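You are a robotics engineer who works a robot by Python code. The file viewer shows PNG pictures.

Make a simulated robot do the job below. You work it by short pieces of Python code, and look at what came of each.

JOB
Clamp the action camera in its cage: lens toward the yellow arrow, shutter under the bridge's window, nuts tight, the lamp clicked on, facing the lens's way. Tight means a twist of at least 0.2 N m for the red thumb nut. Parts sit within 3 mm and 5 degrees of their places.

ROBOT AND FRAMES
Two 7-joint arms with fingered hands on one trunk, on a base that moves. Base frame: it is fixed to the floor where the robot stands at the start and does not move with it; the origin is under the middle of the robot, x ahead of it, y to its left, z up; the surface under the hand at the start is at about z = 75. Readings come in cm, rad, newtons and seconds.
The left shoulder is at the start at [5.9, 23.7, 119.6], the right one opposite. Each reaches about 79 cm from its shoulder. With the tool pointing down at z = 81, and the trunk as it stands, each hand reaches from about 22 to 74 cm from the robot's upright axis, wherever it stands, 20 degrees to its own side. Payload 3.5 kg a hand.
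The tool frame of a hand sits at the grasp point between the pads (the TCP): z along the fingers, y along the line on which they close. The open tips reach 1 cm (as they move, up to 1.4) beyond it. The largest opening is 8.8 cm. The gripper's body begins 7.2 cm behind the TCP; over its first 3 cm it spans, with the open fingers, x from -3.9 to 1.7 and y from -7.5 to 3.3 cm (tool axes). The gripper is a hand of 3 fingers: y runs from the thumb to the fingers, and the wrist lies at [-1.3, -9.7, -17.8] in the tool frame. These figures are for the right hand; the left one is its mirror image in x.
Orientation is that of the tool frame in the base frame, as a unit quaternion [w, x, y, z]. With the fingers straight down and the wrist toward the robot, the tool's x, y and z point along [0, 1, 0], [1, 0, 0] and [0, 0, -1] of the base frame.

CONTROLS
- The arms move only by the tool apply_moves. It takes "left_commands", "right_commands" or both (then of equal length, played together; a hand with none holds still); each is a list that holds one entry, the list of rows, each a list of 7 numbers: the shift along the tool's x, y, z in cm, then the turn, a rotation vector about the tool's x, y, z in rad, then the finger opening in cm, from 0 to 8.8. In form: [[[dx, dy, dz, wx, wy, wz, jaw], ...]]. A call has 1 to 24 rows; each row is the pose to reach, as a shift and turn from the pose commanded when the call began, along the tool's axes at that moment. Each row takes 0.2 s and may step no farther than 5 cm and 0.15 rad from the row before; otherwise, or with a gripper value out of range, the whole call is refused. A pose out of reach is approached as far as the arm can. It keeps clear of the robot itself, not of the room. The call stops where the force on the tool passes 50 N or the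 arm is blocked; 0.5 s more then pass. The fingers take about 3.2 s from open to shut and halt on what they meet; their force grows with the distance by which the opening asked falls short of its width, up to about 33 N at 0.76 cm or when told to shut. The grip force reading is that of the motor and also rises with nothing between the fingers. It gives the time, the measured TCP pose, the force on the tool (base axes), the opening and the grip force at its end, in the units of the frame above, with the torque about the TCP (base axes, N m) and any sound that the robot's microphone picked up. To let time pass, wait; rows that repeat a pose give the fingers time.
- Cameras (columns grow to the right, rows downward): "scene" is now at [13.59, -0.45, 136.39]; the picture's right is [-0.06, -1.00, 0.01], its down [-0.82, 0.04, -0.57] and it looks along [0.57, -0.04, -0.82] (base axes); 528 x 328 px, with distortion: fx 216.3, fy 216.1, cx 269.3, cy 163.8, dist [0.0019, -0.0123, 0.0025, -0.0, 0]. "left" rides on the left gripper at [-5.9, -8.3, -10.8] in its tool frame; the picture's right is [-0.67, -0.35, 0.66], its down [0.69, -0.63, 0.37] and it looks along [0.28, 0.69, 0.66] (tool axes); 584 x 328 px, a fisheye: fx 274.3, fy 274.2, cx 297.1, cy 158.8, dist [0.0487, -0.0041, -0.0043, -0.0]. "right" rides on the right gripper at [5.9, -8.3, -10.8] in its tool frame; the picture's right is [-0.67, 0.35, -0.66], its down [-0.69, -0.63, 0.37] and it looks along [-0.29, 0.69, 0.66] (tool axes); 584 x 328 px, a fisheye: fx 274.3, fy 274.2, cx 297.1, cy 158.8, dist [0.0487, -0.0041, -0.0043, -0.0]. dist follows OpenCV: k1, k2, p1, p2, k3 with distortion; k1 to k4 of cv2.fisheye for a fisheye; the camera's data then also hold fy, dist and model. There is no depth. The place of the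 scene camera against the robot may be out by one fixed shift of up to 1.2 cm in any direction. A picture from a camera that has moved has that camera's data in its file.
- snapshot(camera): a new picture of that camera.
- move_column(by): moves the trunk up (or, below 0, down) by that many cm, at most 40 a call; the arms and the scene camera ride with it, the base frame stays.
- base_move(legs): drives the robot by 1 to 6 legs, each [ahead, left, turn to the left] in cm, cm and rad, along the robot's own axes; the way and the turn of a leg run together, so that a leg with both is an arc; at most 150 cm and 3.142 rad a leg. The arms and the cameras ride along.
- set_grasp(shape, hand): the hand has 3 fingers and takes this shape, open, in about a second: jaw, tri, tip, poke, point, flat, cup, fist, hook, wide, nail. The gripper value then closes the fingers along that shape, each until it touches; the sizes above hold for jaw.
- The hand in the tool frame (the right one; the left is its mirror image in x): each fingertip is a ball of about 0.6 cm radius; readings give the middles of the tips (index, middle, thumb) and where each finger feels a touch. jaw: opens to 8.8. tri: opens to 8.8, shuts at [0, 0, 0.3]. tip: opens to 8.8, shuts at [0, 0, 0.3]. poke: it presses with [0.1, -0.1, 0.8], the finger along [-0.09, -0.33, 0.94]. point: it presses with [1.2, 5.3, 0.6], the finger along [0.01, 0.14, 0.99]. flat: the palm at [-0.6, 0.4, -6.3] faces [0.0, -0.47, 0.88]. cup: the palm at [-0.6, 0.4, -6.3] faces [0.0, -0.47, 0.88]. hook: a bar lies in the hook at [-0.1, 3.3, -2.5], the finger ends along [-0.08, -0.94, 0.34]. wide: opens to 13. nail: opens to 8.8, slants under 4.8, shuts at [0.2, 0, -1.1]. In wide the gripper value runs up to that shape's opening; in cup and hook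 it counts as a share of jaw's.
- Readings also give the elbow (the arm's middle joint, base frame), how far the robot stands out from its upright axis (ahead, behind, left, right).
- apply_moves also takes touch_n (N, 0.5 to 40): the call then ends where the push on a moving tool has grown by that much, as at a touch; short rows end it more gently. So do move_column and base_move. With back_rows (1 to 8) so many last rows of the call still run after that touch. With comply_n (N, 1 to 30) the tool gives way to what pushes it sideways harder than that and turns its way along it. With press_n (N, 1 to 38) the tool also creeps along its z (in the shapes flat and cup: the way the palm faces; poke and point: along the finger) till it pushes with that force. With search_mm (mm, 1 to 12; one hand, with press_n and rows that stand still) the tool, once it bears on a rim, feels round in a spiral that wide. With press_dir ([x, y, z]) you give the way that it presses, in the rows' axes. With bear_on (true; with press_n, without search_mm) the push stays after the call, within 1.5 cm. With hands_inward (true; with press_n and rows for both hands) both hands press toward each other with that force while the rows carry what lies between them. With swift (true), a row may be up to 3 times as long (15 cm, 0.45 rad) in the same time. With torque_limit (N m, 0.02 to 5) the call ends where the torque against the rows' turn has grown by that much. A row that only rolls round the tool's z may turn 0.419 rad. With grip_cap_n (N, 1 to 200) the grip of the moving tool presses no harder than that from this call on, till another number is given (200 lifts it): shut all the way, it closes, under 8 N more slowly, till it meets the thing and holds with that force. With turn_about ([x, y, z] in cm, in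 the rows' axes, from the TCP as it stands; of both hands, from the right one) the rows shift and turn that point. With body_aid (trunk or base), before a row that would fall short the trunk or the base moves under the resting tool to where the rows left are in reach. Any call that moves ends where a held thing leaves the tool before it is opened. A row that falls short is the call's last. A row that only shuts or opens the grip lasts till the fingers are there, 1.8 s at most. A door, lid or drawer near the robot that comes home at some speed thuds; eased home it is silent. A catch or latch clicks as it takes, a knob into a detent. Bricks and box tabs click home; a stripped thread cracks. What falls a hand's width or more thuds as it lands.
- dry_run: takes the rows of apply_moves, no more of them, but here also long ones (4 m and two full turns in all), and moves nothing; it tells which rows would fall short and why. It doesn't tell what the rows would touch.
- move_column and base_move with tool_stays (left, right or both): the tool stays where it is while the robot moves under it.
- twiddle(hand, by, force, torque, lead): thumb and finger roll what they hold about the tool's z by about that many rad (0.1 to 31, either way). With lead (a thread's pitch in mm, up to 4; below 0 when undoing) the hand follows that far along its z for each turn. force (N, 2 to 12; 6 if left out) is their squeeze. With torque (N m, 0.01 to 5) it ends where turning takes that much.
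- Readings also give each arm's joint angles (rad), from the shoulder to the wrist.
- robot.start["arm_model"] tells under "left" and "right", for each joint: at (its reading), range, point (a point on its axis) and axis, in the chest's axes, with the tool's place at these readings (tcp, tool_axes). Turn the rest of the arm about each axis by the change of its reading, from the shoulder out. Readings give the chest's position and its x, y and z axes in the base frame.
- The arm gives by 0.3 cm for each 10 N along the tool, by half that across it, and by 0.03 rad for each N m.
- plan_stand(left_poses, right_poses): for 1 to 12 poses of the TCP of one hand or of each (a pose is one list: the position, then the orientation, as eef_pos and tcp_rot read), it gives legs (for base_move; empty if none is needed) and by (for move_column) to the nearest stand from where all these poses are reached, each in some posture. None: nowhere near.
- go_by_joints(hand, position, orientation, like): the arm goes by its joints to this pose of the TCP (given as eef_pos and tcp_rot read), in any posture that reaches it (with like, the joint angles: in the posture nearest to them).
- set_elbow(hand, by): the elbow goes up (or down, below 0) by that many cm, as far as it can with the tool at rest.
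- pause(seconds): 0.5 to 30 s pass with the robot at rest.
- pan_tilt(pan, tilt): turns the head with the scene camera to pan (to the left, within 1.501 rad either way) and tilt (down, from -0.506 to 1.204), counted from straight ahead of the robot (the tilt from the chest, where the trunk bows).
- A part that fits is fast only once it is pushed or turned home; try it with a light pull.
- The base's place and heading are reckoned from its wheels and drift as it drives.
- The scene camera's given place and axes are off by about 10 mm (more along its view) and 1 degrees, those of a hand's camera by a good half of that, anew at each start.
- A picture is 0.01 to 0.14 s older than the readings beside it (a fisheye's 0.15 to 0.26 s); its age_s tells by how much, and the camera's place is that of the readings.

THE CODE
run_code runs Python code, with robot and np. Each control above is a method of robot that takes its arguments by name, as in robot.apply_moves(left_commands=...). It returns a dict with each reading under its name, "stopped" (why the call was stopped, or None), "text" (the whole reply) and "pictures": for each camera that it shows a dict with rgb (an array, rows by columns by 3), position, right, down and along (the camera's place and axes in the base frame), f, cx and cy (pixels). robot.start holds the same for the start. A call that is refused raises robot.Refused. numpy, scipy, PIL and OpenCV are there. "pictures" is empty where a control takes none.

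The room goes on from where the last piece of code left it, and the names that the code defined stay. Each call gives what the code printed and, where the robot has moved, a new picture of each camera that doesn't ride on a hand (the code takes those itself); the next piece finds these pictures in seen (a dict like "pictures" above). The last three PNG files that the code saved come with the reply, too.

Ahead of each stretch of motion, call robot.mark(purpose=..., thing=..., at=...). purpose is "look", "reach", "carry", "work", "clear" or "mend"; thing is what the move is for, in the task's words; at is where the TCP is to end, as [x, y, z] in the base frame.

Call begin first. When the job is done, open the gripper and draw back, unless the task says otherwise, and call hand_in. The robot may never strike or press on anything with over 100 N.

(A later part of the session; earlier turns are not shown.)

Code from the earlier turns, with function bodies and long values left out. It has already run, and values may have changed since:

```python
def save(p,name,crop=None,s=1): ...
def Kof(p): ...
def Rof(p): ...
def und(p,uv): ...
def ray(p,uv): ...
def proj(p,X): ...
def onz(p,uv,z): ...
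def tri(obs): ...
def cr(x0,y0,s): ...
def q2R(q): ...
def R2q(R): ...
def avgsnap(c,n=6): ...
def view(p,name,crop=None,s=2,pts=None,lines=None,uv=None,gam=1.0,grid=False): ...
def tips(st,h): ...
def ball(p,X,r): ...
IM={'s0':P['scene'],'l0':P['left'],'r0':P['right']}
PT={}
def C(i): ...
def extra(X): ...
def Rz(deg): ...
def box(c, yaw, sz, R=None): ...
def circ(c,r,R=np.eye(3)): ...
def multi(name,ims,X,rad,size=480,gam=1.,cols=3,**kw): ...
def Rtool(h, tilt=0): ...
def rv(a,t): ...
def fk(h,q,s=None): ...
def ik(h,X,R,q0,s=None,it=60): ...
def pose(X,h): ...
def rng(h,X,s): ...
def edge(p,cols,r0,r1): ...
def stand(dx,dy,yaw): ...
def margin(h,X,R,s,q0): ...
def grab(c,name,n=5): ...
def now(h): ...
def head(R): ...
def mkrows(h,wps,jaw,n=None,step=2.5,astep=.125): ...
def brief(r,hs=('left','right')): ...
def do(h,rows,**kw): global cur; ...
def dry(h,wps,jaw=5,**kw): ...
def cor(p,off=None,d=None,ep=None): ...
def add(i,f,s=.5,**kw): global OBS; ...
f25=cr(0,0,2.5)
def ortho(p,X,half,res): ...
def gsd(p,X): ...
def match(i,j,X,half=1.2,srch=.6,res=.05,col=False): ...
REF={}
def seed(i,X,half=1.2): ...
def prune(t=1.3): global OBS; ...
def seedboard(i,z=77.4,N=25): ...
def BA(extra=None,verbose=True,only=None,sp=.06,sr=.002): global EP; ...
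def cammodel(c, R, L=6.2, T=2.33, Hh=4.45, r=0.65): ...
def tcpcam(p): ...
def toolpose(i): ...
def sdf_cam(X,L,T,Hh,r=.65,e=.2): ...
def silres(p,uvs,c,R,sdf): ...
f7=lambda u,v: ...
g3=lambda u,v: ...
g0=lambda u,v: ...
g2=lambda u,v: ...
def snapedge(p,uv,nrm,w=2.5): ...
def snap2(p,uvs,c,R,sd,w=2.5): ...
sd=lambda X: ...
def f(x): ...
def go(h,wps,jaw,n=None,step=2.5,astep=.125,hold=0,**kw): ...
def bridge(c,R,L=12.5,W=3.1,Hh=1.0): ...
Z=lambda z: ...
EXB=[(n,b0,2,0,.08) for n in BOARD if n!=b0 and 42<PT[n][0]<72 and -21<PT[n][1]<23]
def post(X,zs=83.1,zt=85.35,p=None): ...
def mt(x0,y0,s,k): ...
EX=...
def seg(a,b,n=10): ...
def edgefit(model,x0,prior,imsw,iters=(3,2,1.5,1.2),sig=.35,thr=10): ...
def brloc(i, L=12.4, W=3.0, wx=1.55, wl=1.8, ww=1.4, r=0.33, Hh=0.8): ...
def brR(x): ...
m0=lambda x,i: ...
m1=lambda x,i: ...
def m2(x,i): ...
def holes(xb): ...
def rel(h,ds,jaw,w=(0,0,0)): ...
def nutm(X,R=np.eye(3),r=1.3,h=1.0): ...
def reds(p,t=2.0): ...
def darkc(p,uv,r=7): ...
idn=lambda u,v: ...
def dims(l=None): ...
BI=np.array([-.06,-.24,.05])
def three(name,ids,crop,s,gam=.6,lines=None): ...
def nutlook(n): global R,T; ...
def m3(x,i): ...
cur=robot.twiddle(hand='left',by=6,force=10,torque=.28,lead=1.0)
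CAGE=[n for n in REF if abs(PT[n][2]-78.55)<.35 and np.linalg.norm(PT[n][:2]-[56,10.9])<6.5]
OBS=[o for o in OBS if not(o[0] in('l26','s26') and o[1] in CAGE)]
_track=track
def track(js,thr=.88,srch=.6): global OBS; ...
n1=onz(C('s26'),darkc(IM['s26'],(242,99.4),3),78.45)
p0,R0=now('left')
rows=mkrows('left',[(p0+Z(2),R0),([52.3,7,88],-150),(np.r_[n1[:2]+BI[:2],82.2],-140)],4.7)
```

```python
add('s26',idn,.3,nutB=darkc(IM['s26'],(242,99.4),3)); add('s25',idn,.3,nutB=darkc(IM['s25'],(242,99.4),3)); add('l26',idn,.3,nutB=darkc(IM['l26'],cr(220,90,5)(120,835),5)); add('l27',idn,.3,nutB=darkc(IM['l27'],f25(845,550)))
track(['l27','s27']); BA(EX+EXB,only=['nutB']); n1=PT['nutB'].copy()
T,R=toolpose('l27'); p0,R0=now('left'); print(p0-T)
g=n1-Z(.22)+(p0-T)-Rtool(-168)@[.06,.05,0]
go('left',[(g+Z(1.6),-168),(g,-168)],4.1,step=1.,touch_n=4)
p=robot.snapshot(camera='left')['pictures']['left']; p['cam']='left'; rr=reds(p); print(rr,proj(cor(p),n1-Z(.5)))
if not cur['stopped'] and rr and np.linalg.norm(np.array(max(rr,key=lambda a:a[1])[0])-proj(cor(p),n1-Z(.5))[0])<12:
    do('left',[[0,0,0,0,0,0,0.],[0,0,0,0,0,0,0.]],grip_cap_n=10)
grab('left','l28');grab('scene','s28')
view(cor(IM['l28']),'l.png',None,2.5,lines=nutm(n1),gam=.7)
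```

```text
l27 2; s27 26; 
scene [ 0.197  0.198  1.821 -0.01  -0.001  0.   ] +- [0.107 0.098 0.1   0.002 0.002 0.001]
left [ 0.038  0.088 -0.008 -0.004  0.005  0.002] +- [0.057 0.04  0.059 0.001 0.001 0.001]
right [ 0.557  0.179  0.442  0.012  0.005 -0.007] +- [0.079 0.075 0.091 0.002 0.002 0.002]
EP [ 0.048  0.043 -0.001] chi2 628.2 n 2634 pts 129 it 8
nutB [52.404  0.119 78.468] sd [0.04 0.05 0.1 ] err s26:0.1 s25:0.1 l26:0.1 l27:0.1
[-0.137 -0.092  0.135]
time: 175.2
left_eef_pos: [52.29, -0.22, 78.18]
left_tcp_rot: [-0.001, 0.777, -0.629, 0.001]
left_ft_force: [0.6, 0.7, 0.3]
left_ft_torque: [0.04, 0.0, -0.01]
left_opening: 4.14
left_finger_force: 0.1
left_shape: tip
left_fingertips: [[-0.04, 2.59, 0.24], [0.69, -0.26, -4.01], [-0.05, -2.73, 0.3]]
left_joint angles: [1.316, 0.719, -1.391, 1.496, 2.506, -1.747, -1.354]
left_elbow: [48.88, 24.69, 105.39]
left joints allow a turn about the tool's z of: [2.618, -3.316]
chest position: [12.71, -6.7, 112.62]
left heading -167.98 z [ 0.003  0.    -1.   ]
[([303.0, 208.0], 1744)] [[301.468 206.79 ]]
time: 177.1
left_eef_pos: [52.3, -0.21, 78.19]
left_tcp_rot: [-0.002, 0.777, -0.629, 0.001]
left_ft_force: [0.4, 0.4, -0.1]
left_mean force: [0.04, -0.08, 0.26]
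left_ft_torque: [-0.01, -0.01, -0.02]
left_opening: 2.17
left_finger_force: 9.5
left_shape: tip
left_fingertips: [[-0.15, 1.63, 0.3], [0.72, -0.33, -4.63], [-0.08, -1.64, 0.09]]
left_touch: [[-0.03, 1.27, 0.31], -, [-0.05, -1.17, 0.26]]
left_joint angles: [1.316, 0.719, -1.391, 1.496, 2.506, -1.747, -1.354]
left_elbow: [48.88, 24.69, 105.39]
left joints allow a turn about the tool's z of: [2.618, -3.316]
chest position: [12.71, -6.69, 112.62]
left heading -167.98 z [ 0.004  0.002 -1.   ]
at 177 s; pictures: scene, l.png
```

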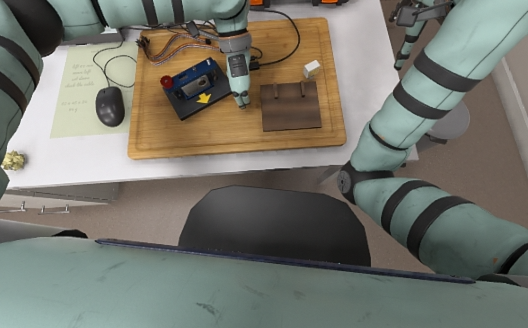

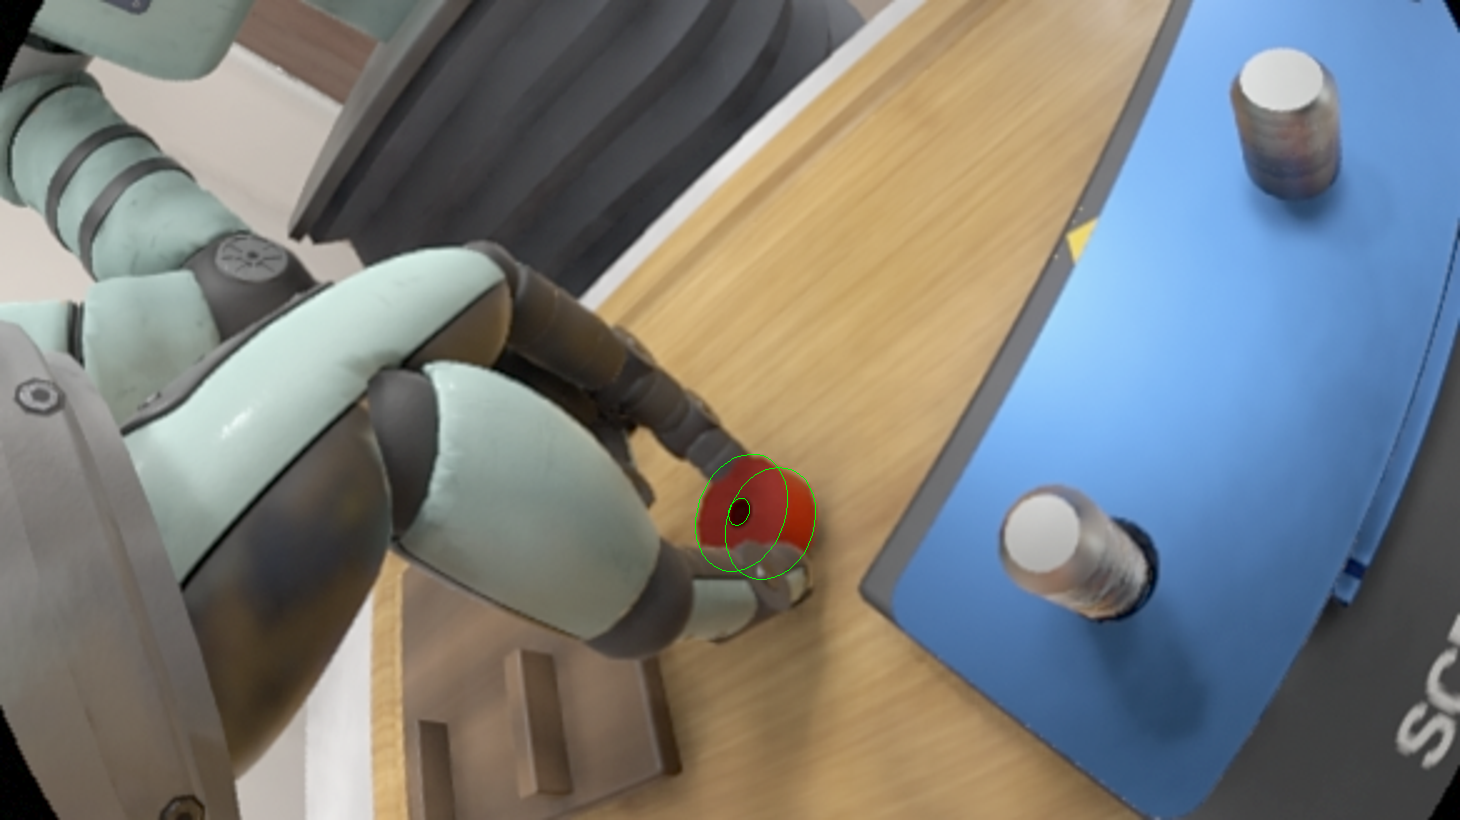

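```python
add('l28',f25,.8,postR2=(1041,531),pin=(1281,80)); add('l27',f25,.8,pin=(1247,803)); add('l26',cr(220,90,5),.5,pin=(209,936),postL2=(515,538)); add('s27',cr(130,30,8),.4,postL2=(289,405))
add('l28',idn,.6,nutB=darkc(IM['l28'],f25(739,511),8))
track(['l28','s28']); EX+=[('postR2','postR',2,0,.02),('postL2','postL',2,0,.02)]
PT['postR2']=onz(C('l28'),f25(1041,531),PT['postR'][2]); BA(EX+EXB,only=['pin','postL2','nutB'])
tR=onz(C('l28'),f25(1041,531),PT['postR'][2]); print(tR,np.linalg.norm(tR-PT['postL2']))
T28,R28=toolpose('l28'); u28=darkc(IM['l28'],f25(739,511),8); nin=R28.T@(onz(C('l28'),u28,PT['nutB'][2])-T28); print(nin)
p0,R0=now('left'); BI=np.array([-.13,-.25,0.])
robot.mark(purpose='carry',thing='red thumb nut for the right stud',at=list(tR+Z(.2)))
go('left',[(p0+Z(4),R0),(p0+[1.5,1.8,8.8],-155),(tR+BI+Z(1.95)-Rtool(-135)@[nin[0],nin[1],0],-135)],0.,hold=3)
grab('left','l29');grab('scene','s29'); track(['l29','s29']); BA(EX+EXB,False)
T,R=toolpose('l29'); print(T)
view(C('l29'),'l.png',(220,20,540,300),4,lines=nutm(T+R@nin,r=1.25)+[circ(tR,.3),circ(tR-Z(1.3),.3),circ(tR-Z(6.85),.65),circ(PT['pin'],.3),circ(PT['postL2'],.3)],gam=.7)
view(C('s29'),'s.png',(130,25,260,120),9,lines=nutm(T+R@nin,r=1.25)+[circ(tR,.3)],gam=.7)
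```

```text
l28 0; s28 19; 
scene [ 0.196  0.187  1.821 -0.01  -0.001  0.   ] +- [0.105 0.097 0.099 0.002 0.002 0.001]
left [ 0.032  0.089 -0.006 -0.004  0.005  0.002] +- [0.057 0.04  0.059 0.001 0.001 0.001]
right [ 0.555  0.175  0.439  0.011  0.005 -0.007] +- [0.078 0.075 0.09  0.002 0.002 0.002]
EP [ 0.054  0.04  -0.001] chi2 637.7 n 2682 pts 131 it 8
nutB [52.419  0.119 78.458] sd [0.03 0.04 0.1 ] err s26:0.1 s25:0.1 l26:0.1 l27:0.1 l28:0.2
pin [56.399  9.964 84.994] sd [0.04 0.04 0.09] err l28:0.3 l27:0.9 l26:0.7
postL2 [53.069 15.441 85.436] sd [0.05 0.05 0.09] err l26:0.1 s27:0.3
[58.261  6.923 85.44 ] 9.97589045832131
[-0.015  0.138 -0.27 ]
time: 179.4
left_eef_pos: [58.45, 7.01, 87.39]
left_tcp_rot: [0.004, 0.924, -0.383, 0.001]
left_ft_force: [1.0, 0.1, 0.3]
left_mean force: [-0.02, 0.08, 0.27]
left_ft_torque: [0.01, -0.01, -0.01]
left_opening: 2.15
left_finger_force: 9.7
left_shape: tip
left_fingertips: [[-0.15, 1.63, 0.3], [0.74, -0.22, -4.86], [-0.08, -1.64, 0.09]]
left_touch: [[0.0, 1.29, 0.25], -, [-0.07, -1.25, 0.11]]
left_joint angles: [1.374, 1.066, -1.304, 1.562, 2.665, -1.604, -1.14]
left_elbow: [45.89, 33.0, 111.41]
left joints allow a turn about the tool's z of: [3.142, -1.222]
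chest position: [12.69, -6.66, 112.67]
left heading -135.03 z [-0.001 -0.008 -1.   ]
l29 16; s29 29; 
scene [ 0.171  0.202  1.821 -0.009 -0.001  0.   ] +- [0.103 0.094 0.099 0.002 0.002 0.001]
left [ 0.03   0.101 -0.004 -0.003  0.005  0.002] +- [0.057 0.039 0.059 0.001 0.001 0.001]
right [ 0.548  0.172  0.428  0.011  0.006 -0.007] +- [0.078 0.075 0.09  0.002 0.002 0.002]
EP [ 0.047  0.038 -0.001] chi2 659.2 n 2760 pts 131 it 8
[58.558  7.153 87.389]
at 179 s; pictures: scene, l.png, s.png
```

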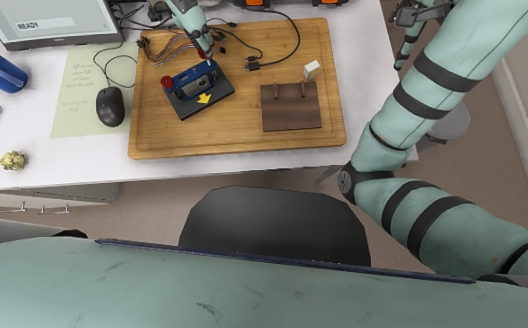

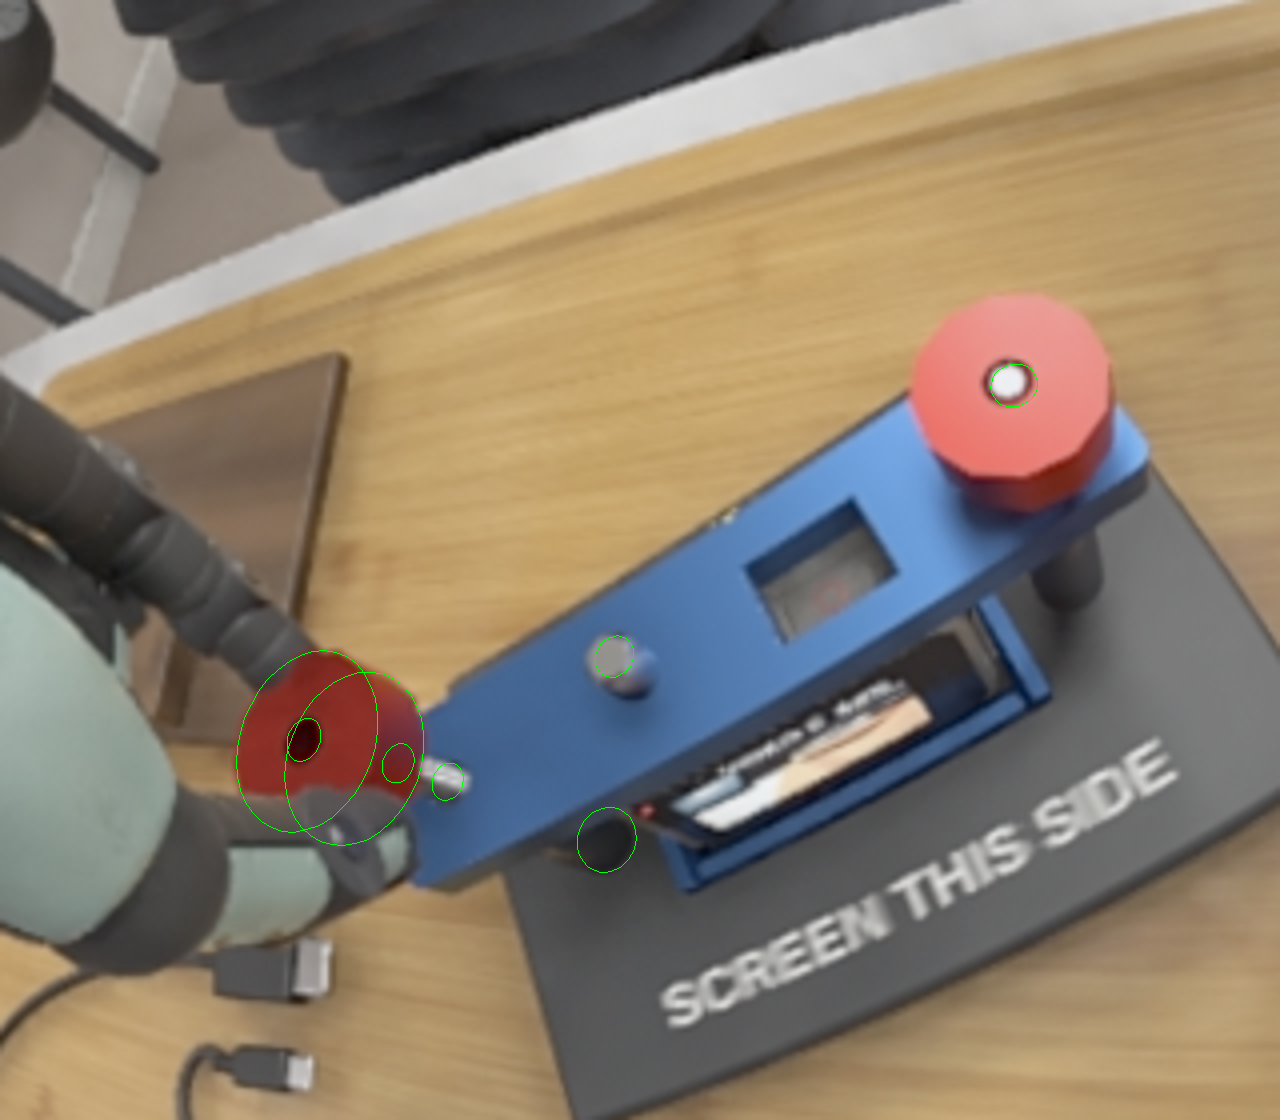

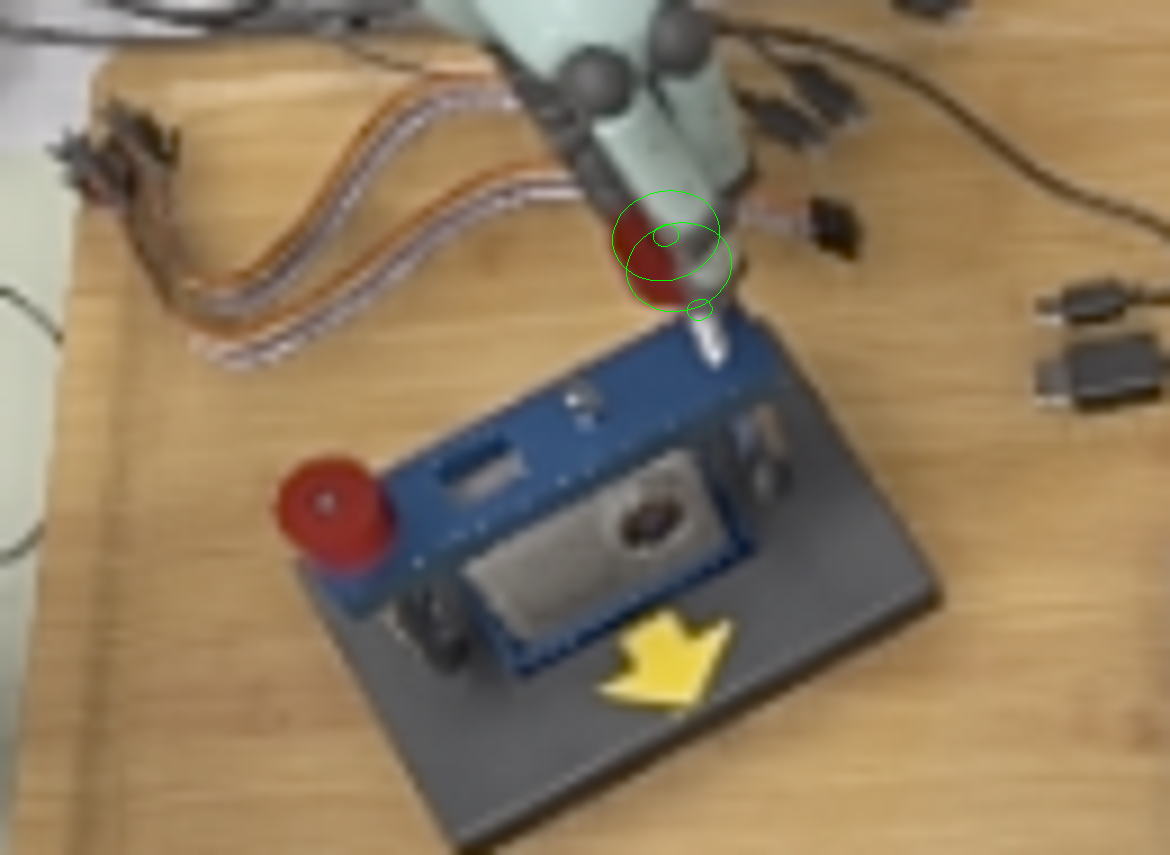

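```python
add('l29',cr(220,20,4),.3,pin=(611,657),postL2=(1008,381)); BA(EX+EXB,only=['pin','postL2'])
tR=onz(C('l28'),f25(1041,531),PT['postR'][2]); print(tR,np.linalg.norm(tR-PT['postL2']))
T,R=toolpose('l29'); u=darkc(IM['l29'],u28,8); print(u,u28); Xn=onz(C('l29'),u,(T+R@nin)[2]); d=tR-Xn; print(Xn,d)
zs=[.2,.45,.65,.8,.92,1.04,1.16,1.3,1.45,1.6,1.75,1.88,2.0,2.12,2.24]
do('left',rel('left',[[d[0],d[1],-z] for z in zs],0.),touch_n=2.5)
tS=tR; nutlook('30'); u=darkc(IM['l30'],u28,8); print(onz(C('l30'),u,(T+R@nin)[2]))
```

```text
scene [ 0.169  0.21   1.824 -0.009 -0.001  0.001] +- [0.103 0.093 0.099 0.002 0.002 0.001]
left [ 0.028  0.105 -0.007 -0.003  0.005  0.002] +- [0.057 0.038 0.059 0.001 0.001 0.001]
right [ 0.544  0.173  0.423  0.011  0.006 -0.007] +- [0.078 0.075 0.09  0.002 0.002 0.002]
EP [ 0.047  0.037 -0.001] chi2 662.0 n 2764 pts 131 it 8
pin [56.416  9.953 85.008] sd [0.03 0.03 0.09] err l28:0.3 l27:1.2 l26:0.5 l29:0.1
postL2 [53.024 15.392 85.437] sd [0.04 0.03 0.09] err l26:0.5 s27:0.5 l29:0.2
[58.268  6.92  85.442] 9.963769887366292
[295.361 204.601] [295.514 204.711]
[58.455  7.069 87.651] [-0.187 -0.149 -2.209]
time: 182.4
left_eef_pos: [58.18, 6.81, 85.59]
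left_tcp_rot: [0.004, 0.924, -0.383, 0.001]
left_ft_force: [1.2, -2.0, -0.7]
left_ft_torque: [-0.01, 0.04, -0.01]
left_opening: 2.18
left_finger_force: 9.6
left_shape: tip
left_fingertips: [[0.01, 1.58, 0.39], [0.74, -0.22, -4.86], [-0.06, -1.54, 0.24]]
left_touch: [[0.07, 1.33, 0.3], -, [-0.17, -1.11, 0.24]]
left_joint angles: [1.339, 1.047, -1.302, 1.557, 2.625, -1.574, -1.161]
left_elbow: [45.92, 32.96, 110.22]
left joints allow a turn about the tool's z of: [3.142, -1.222]
chest position: [12.76, -6.68, 112.67]
stopped in row 12 (left hand): the force on the tool changed by as much as was asked; the commanded pose now lies on the row's line, as far along as the tool got
left heading -135.03 z [-0.001 -0.008 -1.   ]
l30 16; s30 28; 
scene [ 0.136  0.235  1.827 -0.009 -0.001  0.001] +- [0.102 0.091 0.099 0.002 0.002 0.001]
left [ 0.027  0.116  0.002 -0.003  0.005  0.001] +- [0.057 0.038 0.059 0.001 0.001 0.001]
right [ 0.535  0.168  0.413  0.011  0.006 -0.007] +- [0.078 0.075 0.09  0.002 0.002 0.002]
EP [ 0.038  0.036 -0.001] chi2 680.7 n 2840 pts 131 it 8
TCP [58.356  7.031 85.576] hole px [294.933 204.998] nut top z 85.86 off px 0.2 axis in tool [ 0.018  0.142 -0.283]
[58.279  6.908 85.846]
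at 182 s; pictures: scene, l.png, s.png
```

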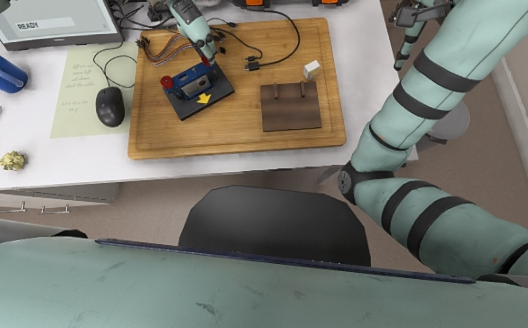

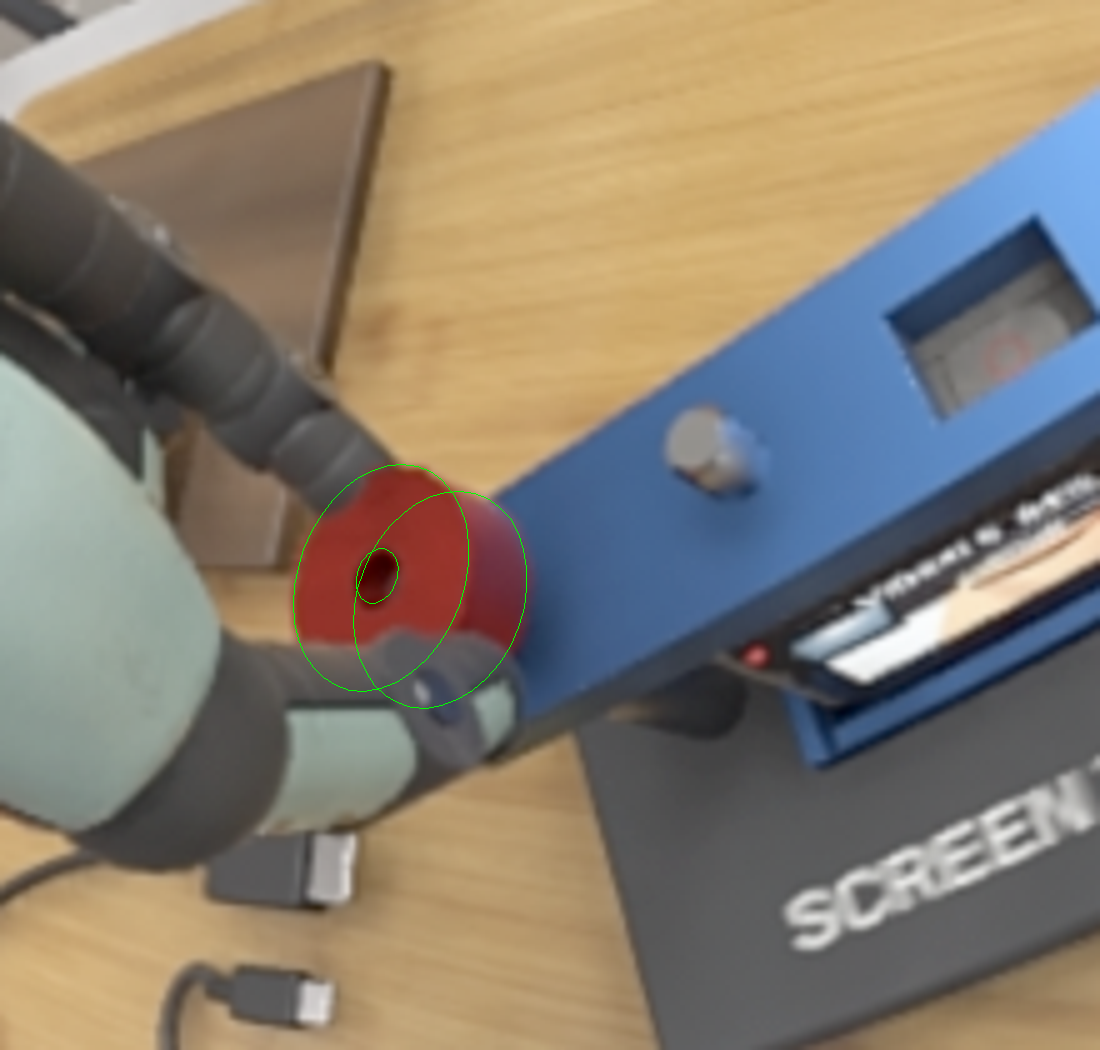

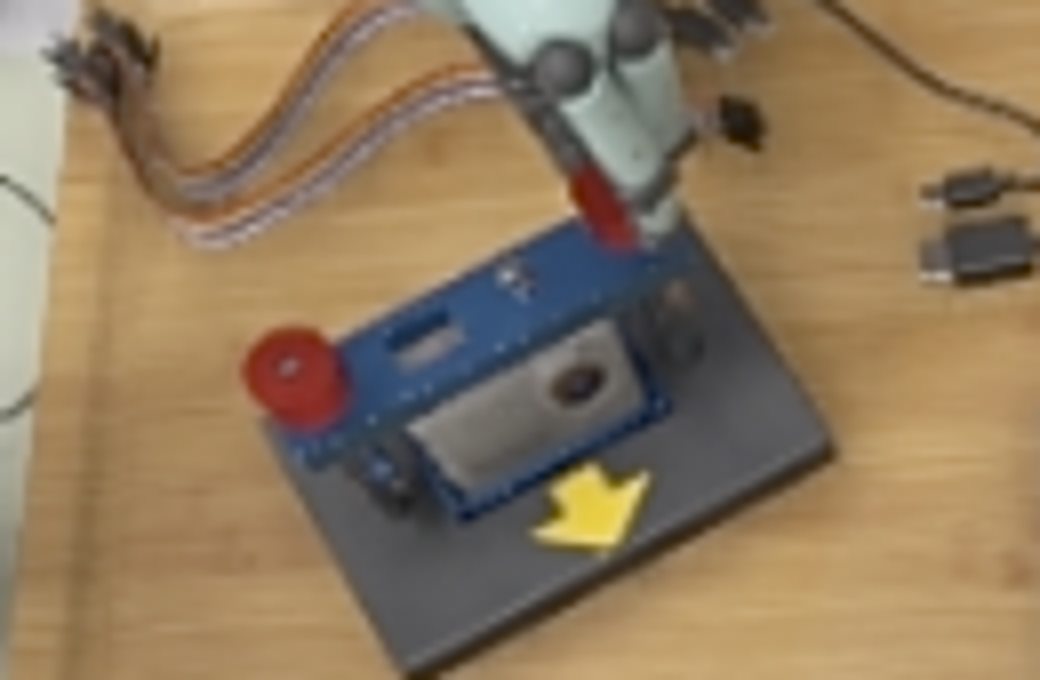

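```python
robot.mark(purpose='work',thing='red thumb nut on the right stud',at=list(tR-Z(.2)))
cur=robot.twiddle(hand='left',by=22,force=6,torque=.04,lead=1.0); brief(cur,('left',))
nutlook('31')
```

```text
time: 241.7
left_eef_pos: [58.05, 6.88, 85.27]
left_tcp_rot: [0.004, 0.924, -0.383, 0.001]
left_ft_force: [-0.5, -0.3, 0.2]
left_ft_torque: [0.03, 0.0, 0.03]
left_opening: 2.43
left_finger_force: 0.0
left_shape: tip
left_fingertips: [[-0.69, 1.91, 0.27], [0.72, -0.26, -4.27], [0.62, -1.8, 0.28]]
left_joint angles: [1.333, 1.045, -1.302, 1.553, 2.62, -1.573, -1.164]
left_elbow: [45.99, 32.81, 110.17]
chest position: [12.74, -6.68, 112.69]
fingers rolled: 18.884
strokes: 30
left heading -135.03 z [-0.001 -0.008 -1.   ]
l31 13; s31 29; 
scene [ 0.12   0.248  1.825 -0.009 -0.     0.001] +- [0.102 0.09  0.099 0.002 0.002 0.001]
left [ 0.03   0.125  0.008 -0.002  0.005  0.001] +- [0.057 0.038 0.059 0.001 0.001 0.001]
right [ 0.531  0.169  0.409  0.012  0.007 -0.007] +- [0.078 0.075 0.089 0.002 0.002 0.002]
EP [ 0.03   0.035 -0.001] chi2 695.8 n 2912 pts 131 it 8
TCP [58.288  7.035 85.369] hole px [294.859 207.256] nut top z 85.6 off px 1.1 axis in tool [ 0.068  0.096 -0.23 ]
at 242 s; pictures: scene, l.png, s.png
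```

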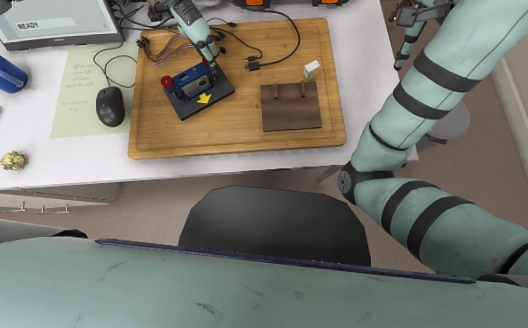

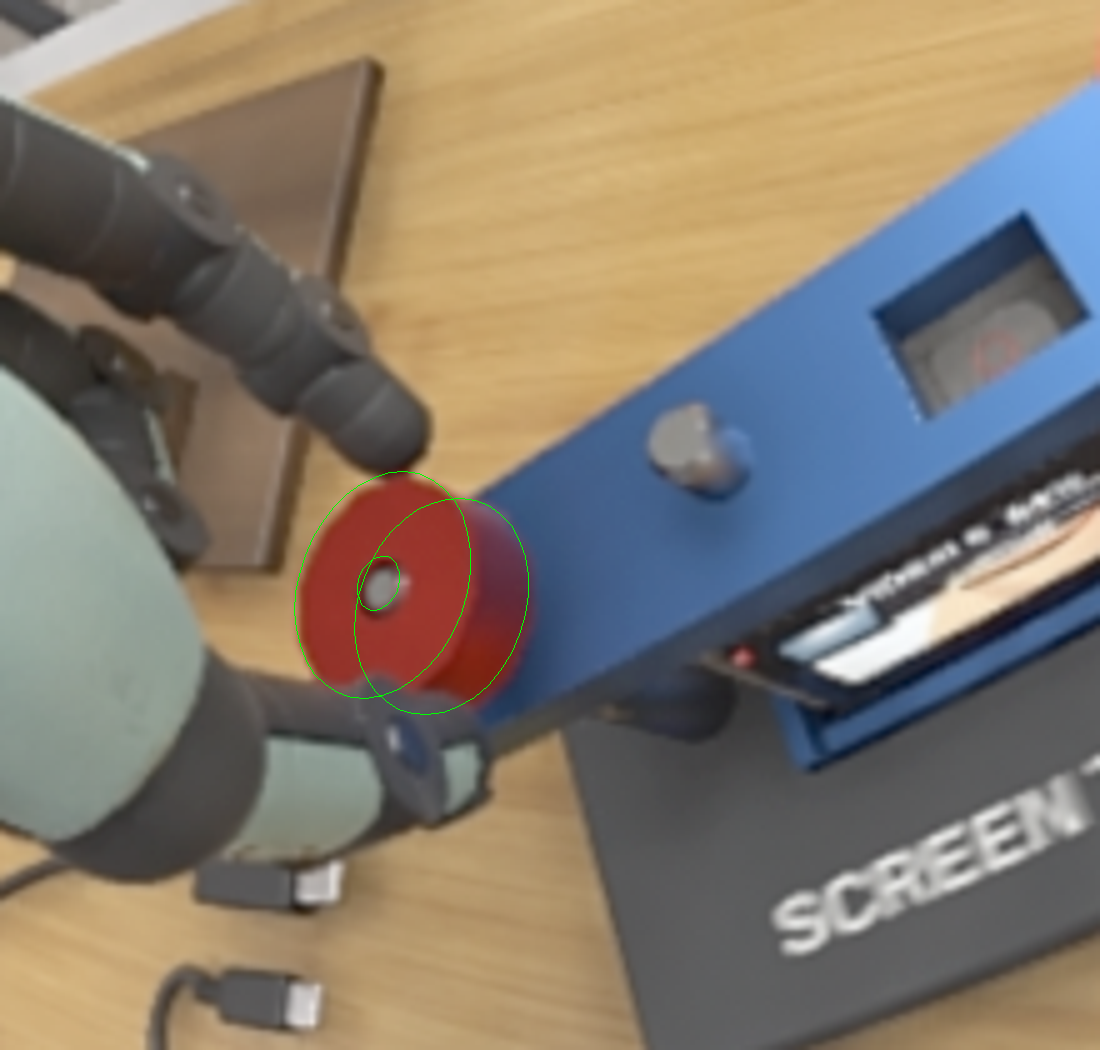

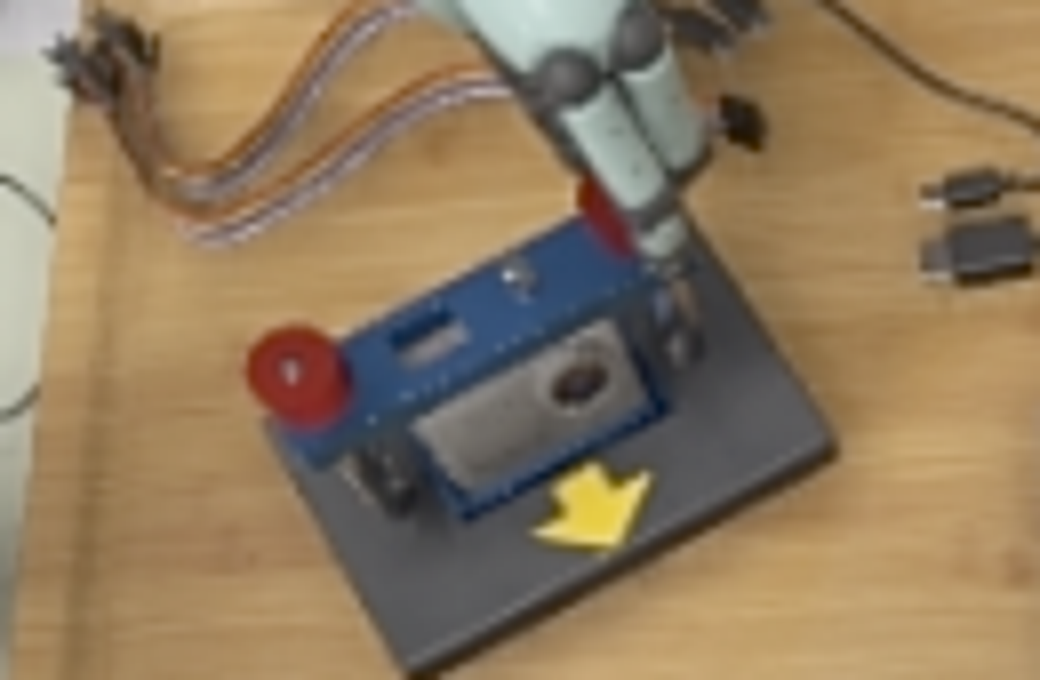

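```python
cur=robot.twiddle(hand='left',by=6,force=6,torque=.04,lead=1.0); brief(cur,('left',))
nutlook('32')
```

```text
time: 246.7
left_eef_pos: [58.05, 6.88, 85.27]
left_tcp_rot: [0.003, 0.924, -0.383, 0.003]
left_ft_force: [0.4, -0.1, -0.3]
left_mean force: [1.28, 1.4, 0.11]
left_ft_torque: [-0.01, 0.01, 0.01]
left_opening: 2.02
left_finger_force: 0.0
left_shape: tip
left_fingertips: [[-0.74, 2.09, 0.37], [0.67, -0.31, -4.15], [0.76, -1.75, 0.35]]
left_joint angles: [1.333, 1.045, -1.302, 1.553, 2.62, -1.573, -1.164]
left_elbow: [45.94, 32.76, 110.02]
chest position: [12.75, -6.68, 112.69]
fingers rolled: 0.559
strokes: 1
stopped: the twist at the wrist rose to the torque asked for
left heading -135.03 z [ 0.003 -0.008 -1.   ]
l32 13; s32 29; 
scene [ 0.103  0.259  1.823 -0.008 -0.     0.001] +- [0.101 0.09  0.099 0.002 0.002 0.001]
left [ 0.031  0.131  0.012 -0.002  0.005  0.001] +- [0.057 0.038 0.059 0.001 0.001 0.001]
right [ 0.527  0.169  0.404  0.012  0.007 -0.007] +- [0.078 0.075 0.089 0.002 0.002 0.002]
EP [ 0.025  0.033 -0.001] chi2 705.4 n 2982 pts 131 it 8
TCP [58.307  7.053 85.373] hole px [294.805 207.052] nut top z 85.6 off px 1.3 axis in tool [ 0.068  0.122 -0.227]
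at 247 s; pictures: scene, l.png, s.png
```

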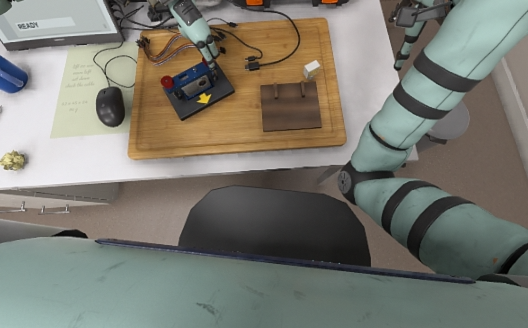

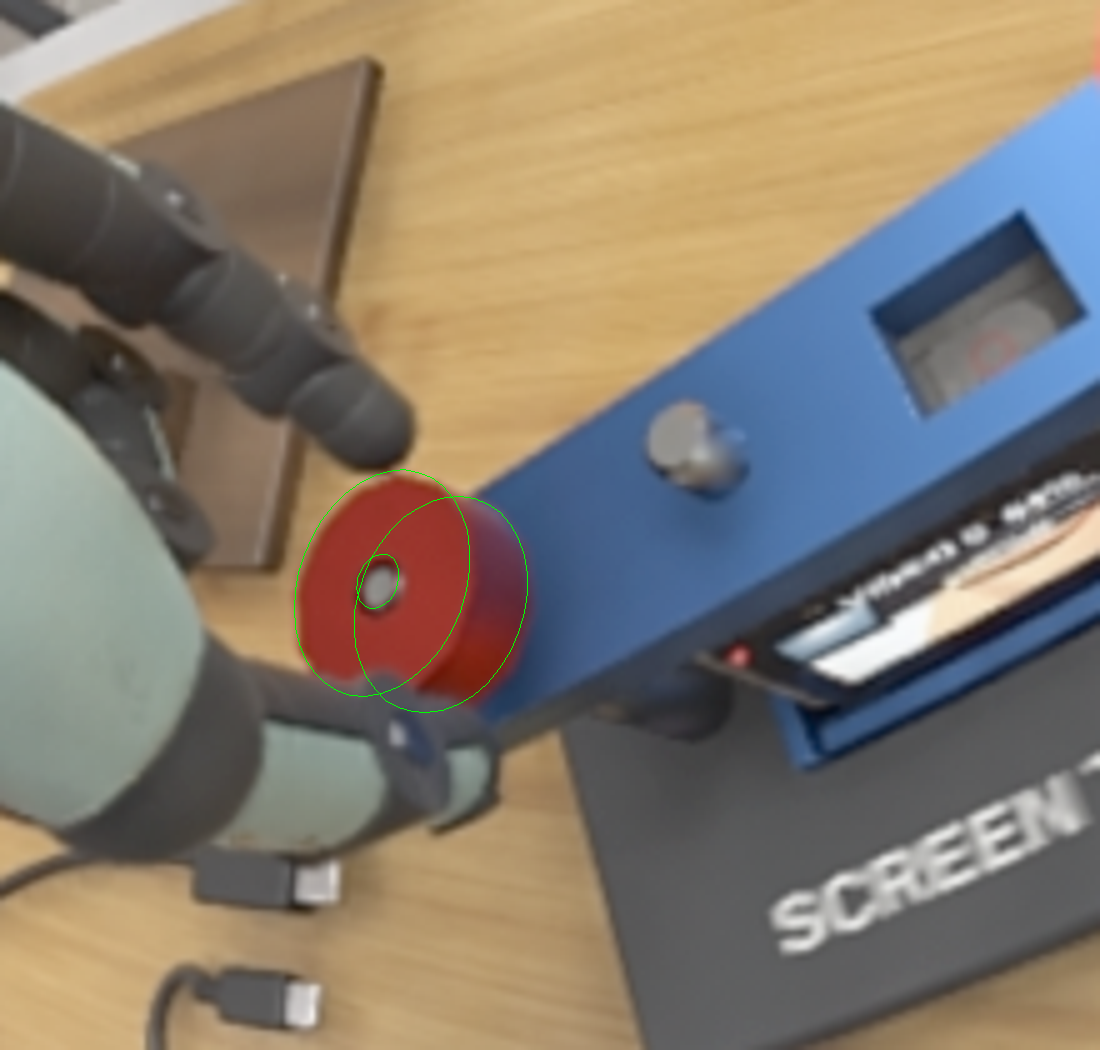

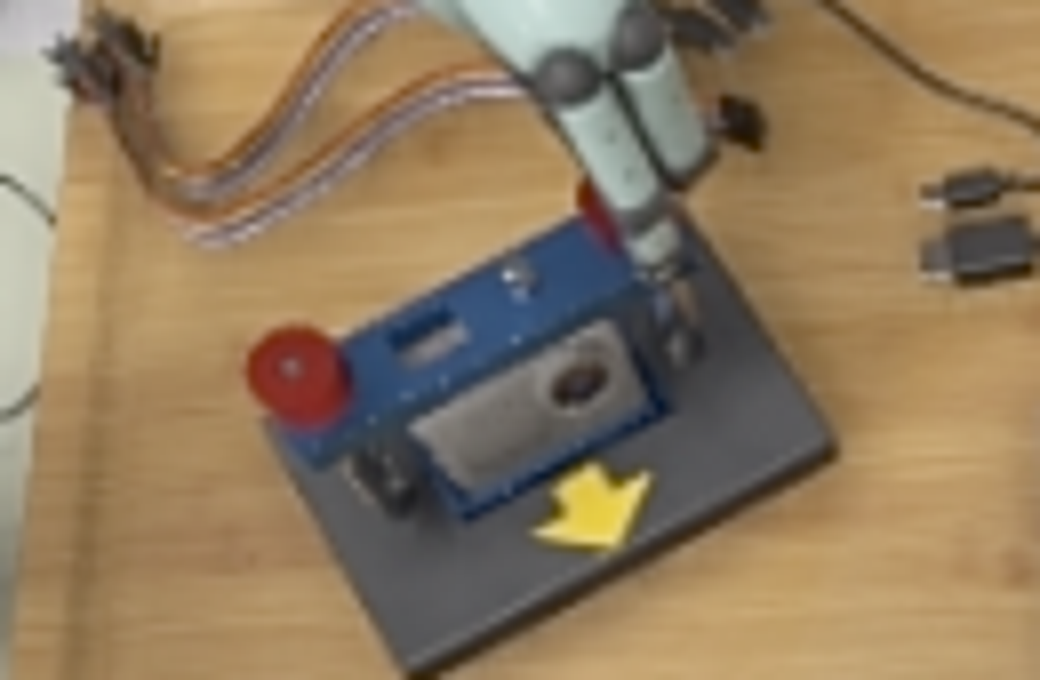

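```python
tR=onz(C('l32'),cr(220,90,5)(380,587),PT['postR'][2]); print(tR)
T,R=toolpose('l32'); p0,R0=now('left'); BI=np.array([-.15,-.22,-.03]); print(p0-T)
robot.mark(purpose='reach',thing='red thumb nut on the right stud',at=list(tR-Z(.2)))
go('left',[(p0+Z(3.2),-130)],4.,n=4)
cur=robot.set_grasp(shape='tri',hand='left'); brief(cur,('left',))
g=np.r_[tR[:2],85.27]+BI-Rtool(-130)@[.03,.05,0]
go('left',[(g,-130)],4.2,n=6,hold=2,touch_n=4)
nutlook('33')
```

```text
[58.3    6.812 85.433]
[-0.257 -0.173 -0.103]
time: 248.2
left_eef_pos: [58.16, 6.86, 88.57]
left_tcp_rot: [-0.003, 0.94, -0.341, -0.001]
left_ft_force: [-0.2, 0.1, -0.3]
left_ft_torque: [-0.01, -0.04, 0.03]
left_opening: 3.85
left_finger_force: 0.0
left_shape: tip
left_fingertips: [[-0.02, 2.6, 0.31], [0.72, -0.3, -4.02], [-0.02, -2.65, 0.31]]
left_joint angles: [1.377, 1.103, -1.286, 1.616, 2.639, -1.548, -1.054]
left_elbow: [45.45, 33.63, 112.07]
left joints allow a turn about the tool's z of: [0.698, -2.793]
chest position: [12.74, -6.69, 112.69]
left heading -129.88 z [ 0.     0.006 -1.   ]
time: 249.1
left_eef_pos: [58.17, 6.86, 88.56]
left_tcp_rot: [-0.002, 0.94, -0.341, -0.002]
left_ft_force: [-0.3, 0.6, -0.7]
left_ft_torque: [-0.03, -0.03, 0.01]
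left_opening: 7.97
left_finger_force: 0.1
left_shape: tri
left_fingertips: [[-0.67, 4.94, 0.2], [0.73, 4.45, 0.23], [0.0, -4.96, 0.12]]
left_joint angles: [1.375, 1.103, -1.286, 1.616, 2.639, -1.548, -1.056]
left_elbow: [45.45, 33.63, 112.07]
chest position: [12.74, -6.68, 112.69]
left heading -129.88 z [-0.002  0.005 -1.   ]
time: 251.1
left_eef_pos: [58.19, 6.58, 85.1]
left_tcp_rot: [-0.002, 0.94, -0.341, -0.002]
left_ft_force: [0.3, 0.4, -0.2]
left_mean force: [-0.17, 0.4, 0.02]
left_ft_torque: [0.0, -0.02, 0.01]
left_opening: 4.15
left_finger_force: 0.1
left_shape: tri
left_fingertips: [[-0.67, 2.75, 0.31], [0.76, 2.66, 0.34], [-0.01, -2.74, 0.26]]
left_joint angles: [1.314, 1.056, -1.286, 1.574, 2.576, -1.51, -1.103]
left_elbow: [45.33, 33.05, 110.0]
left joints allow a turn about the tool's z of: [3.142, -1.047]
chest position: [12.74, -6.68, 112.69]
left heading -129.88 z [-0.002  0.005 -1.   ]
l33 17; s33 27; 
scene [ 0.085  0.249  1.819 -0.009  0.     0.001] +- [0.1   0.088 0.099 0.002 0.002 0.001]
left [ 0.028  0.13   0.016 -0.002  0.005  0.001] +- [0.057 0.037 0.059 0.001 0.001 0.001]
right [ 0.526  0.164  0.403  0.011  0.007 -0.007] +- [0.078 0.075 0.089 0.002 0.002 0.002]
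EP [ 0.025  0.03  -0.001] chi2 722.4 n 3058 pts 131 it 8
TCP [58.379  6.844 85.09 ] hole px [294.877 204.408] nut top z 85.58 off px 0.7 axis in tool [-0.135  0.011 -0.49 ]
at 251 s; pictures: scene, l.png, s.png
```

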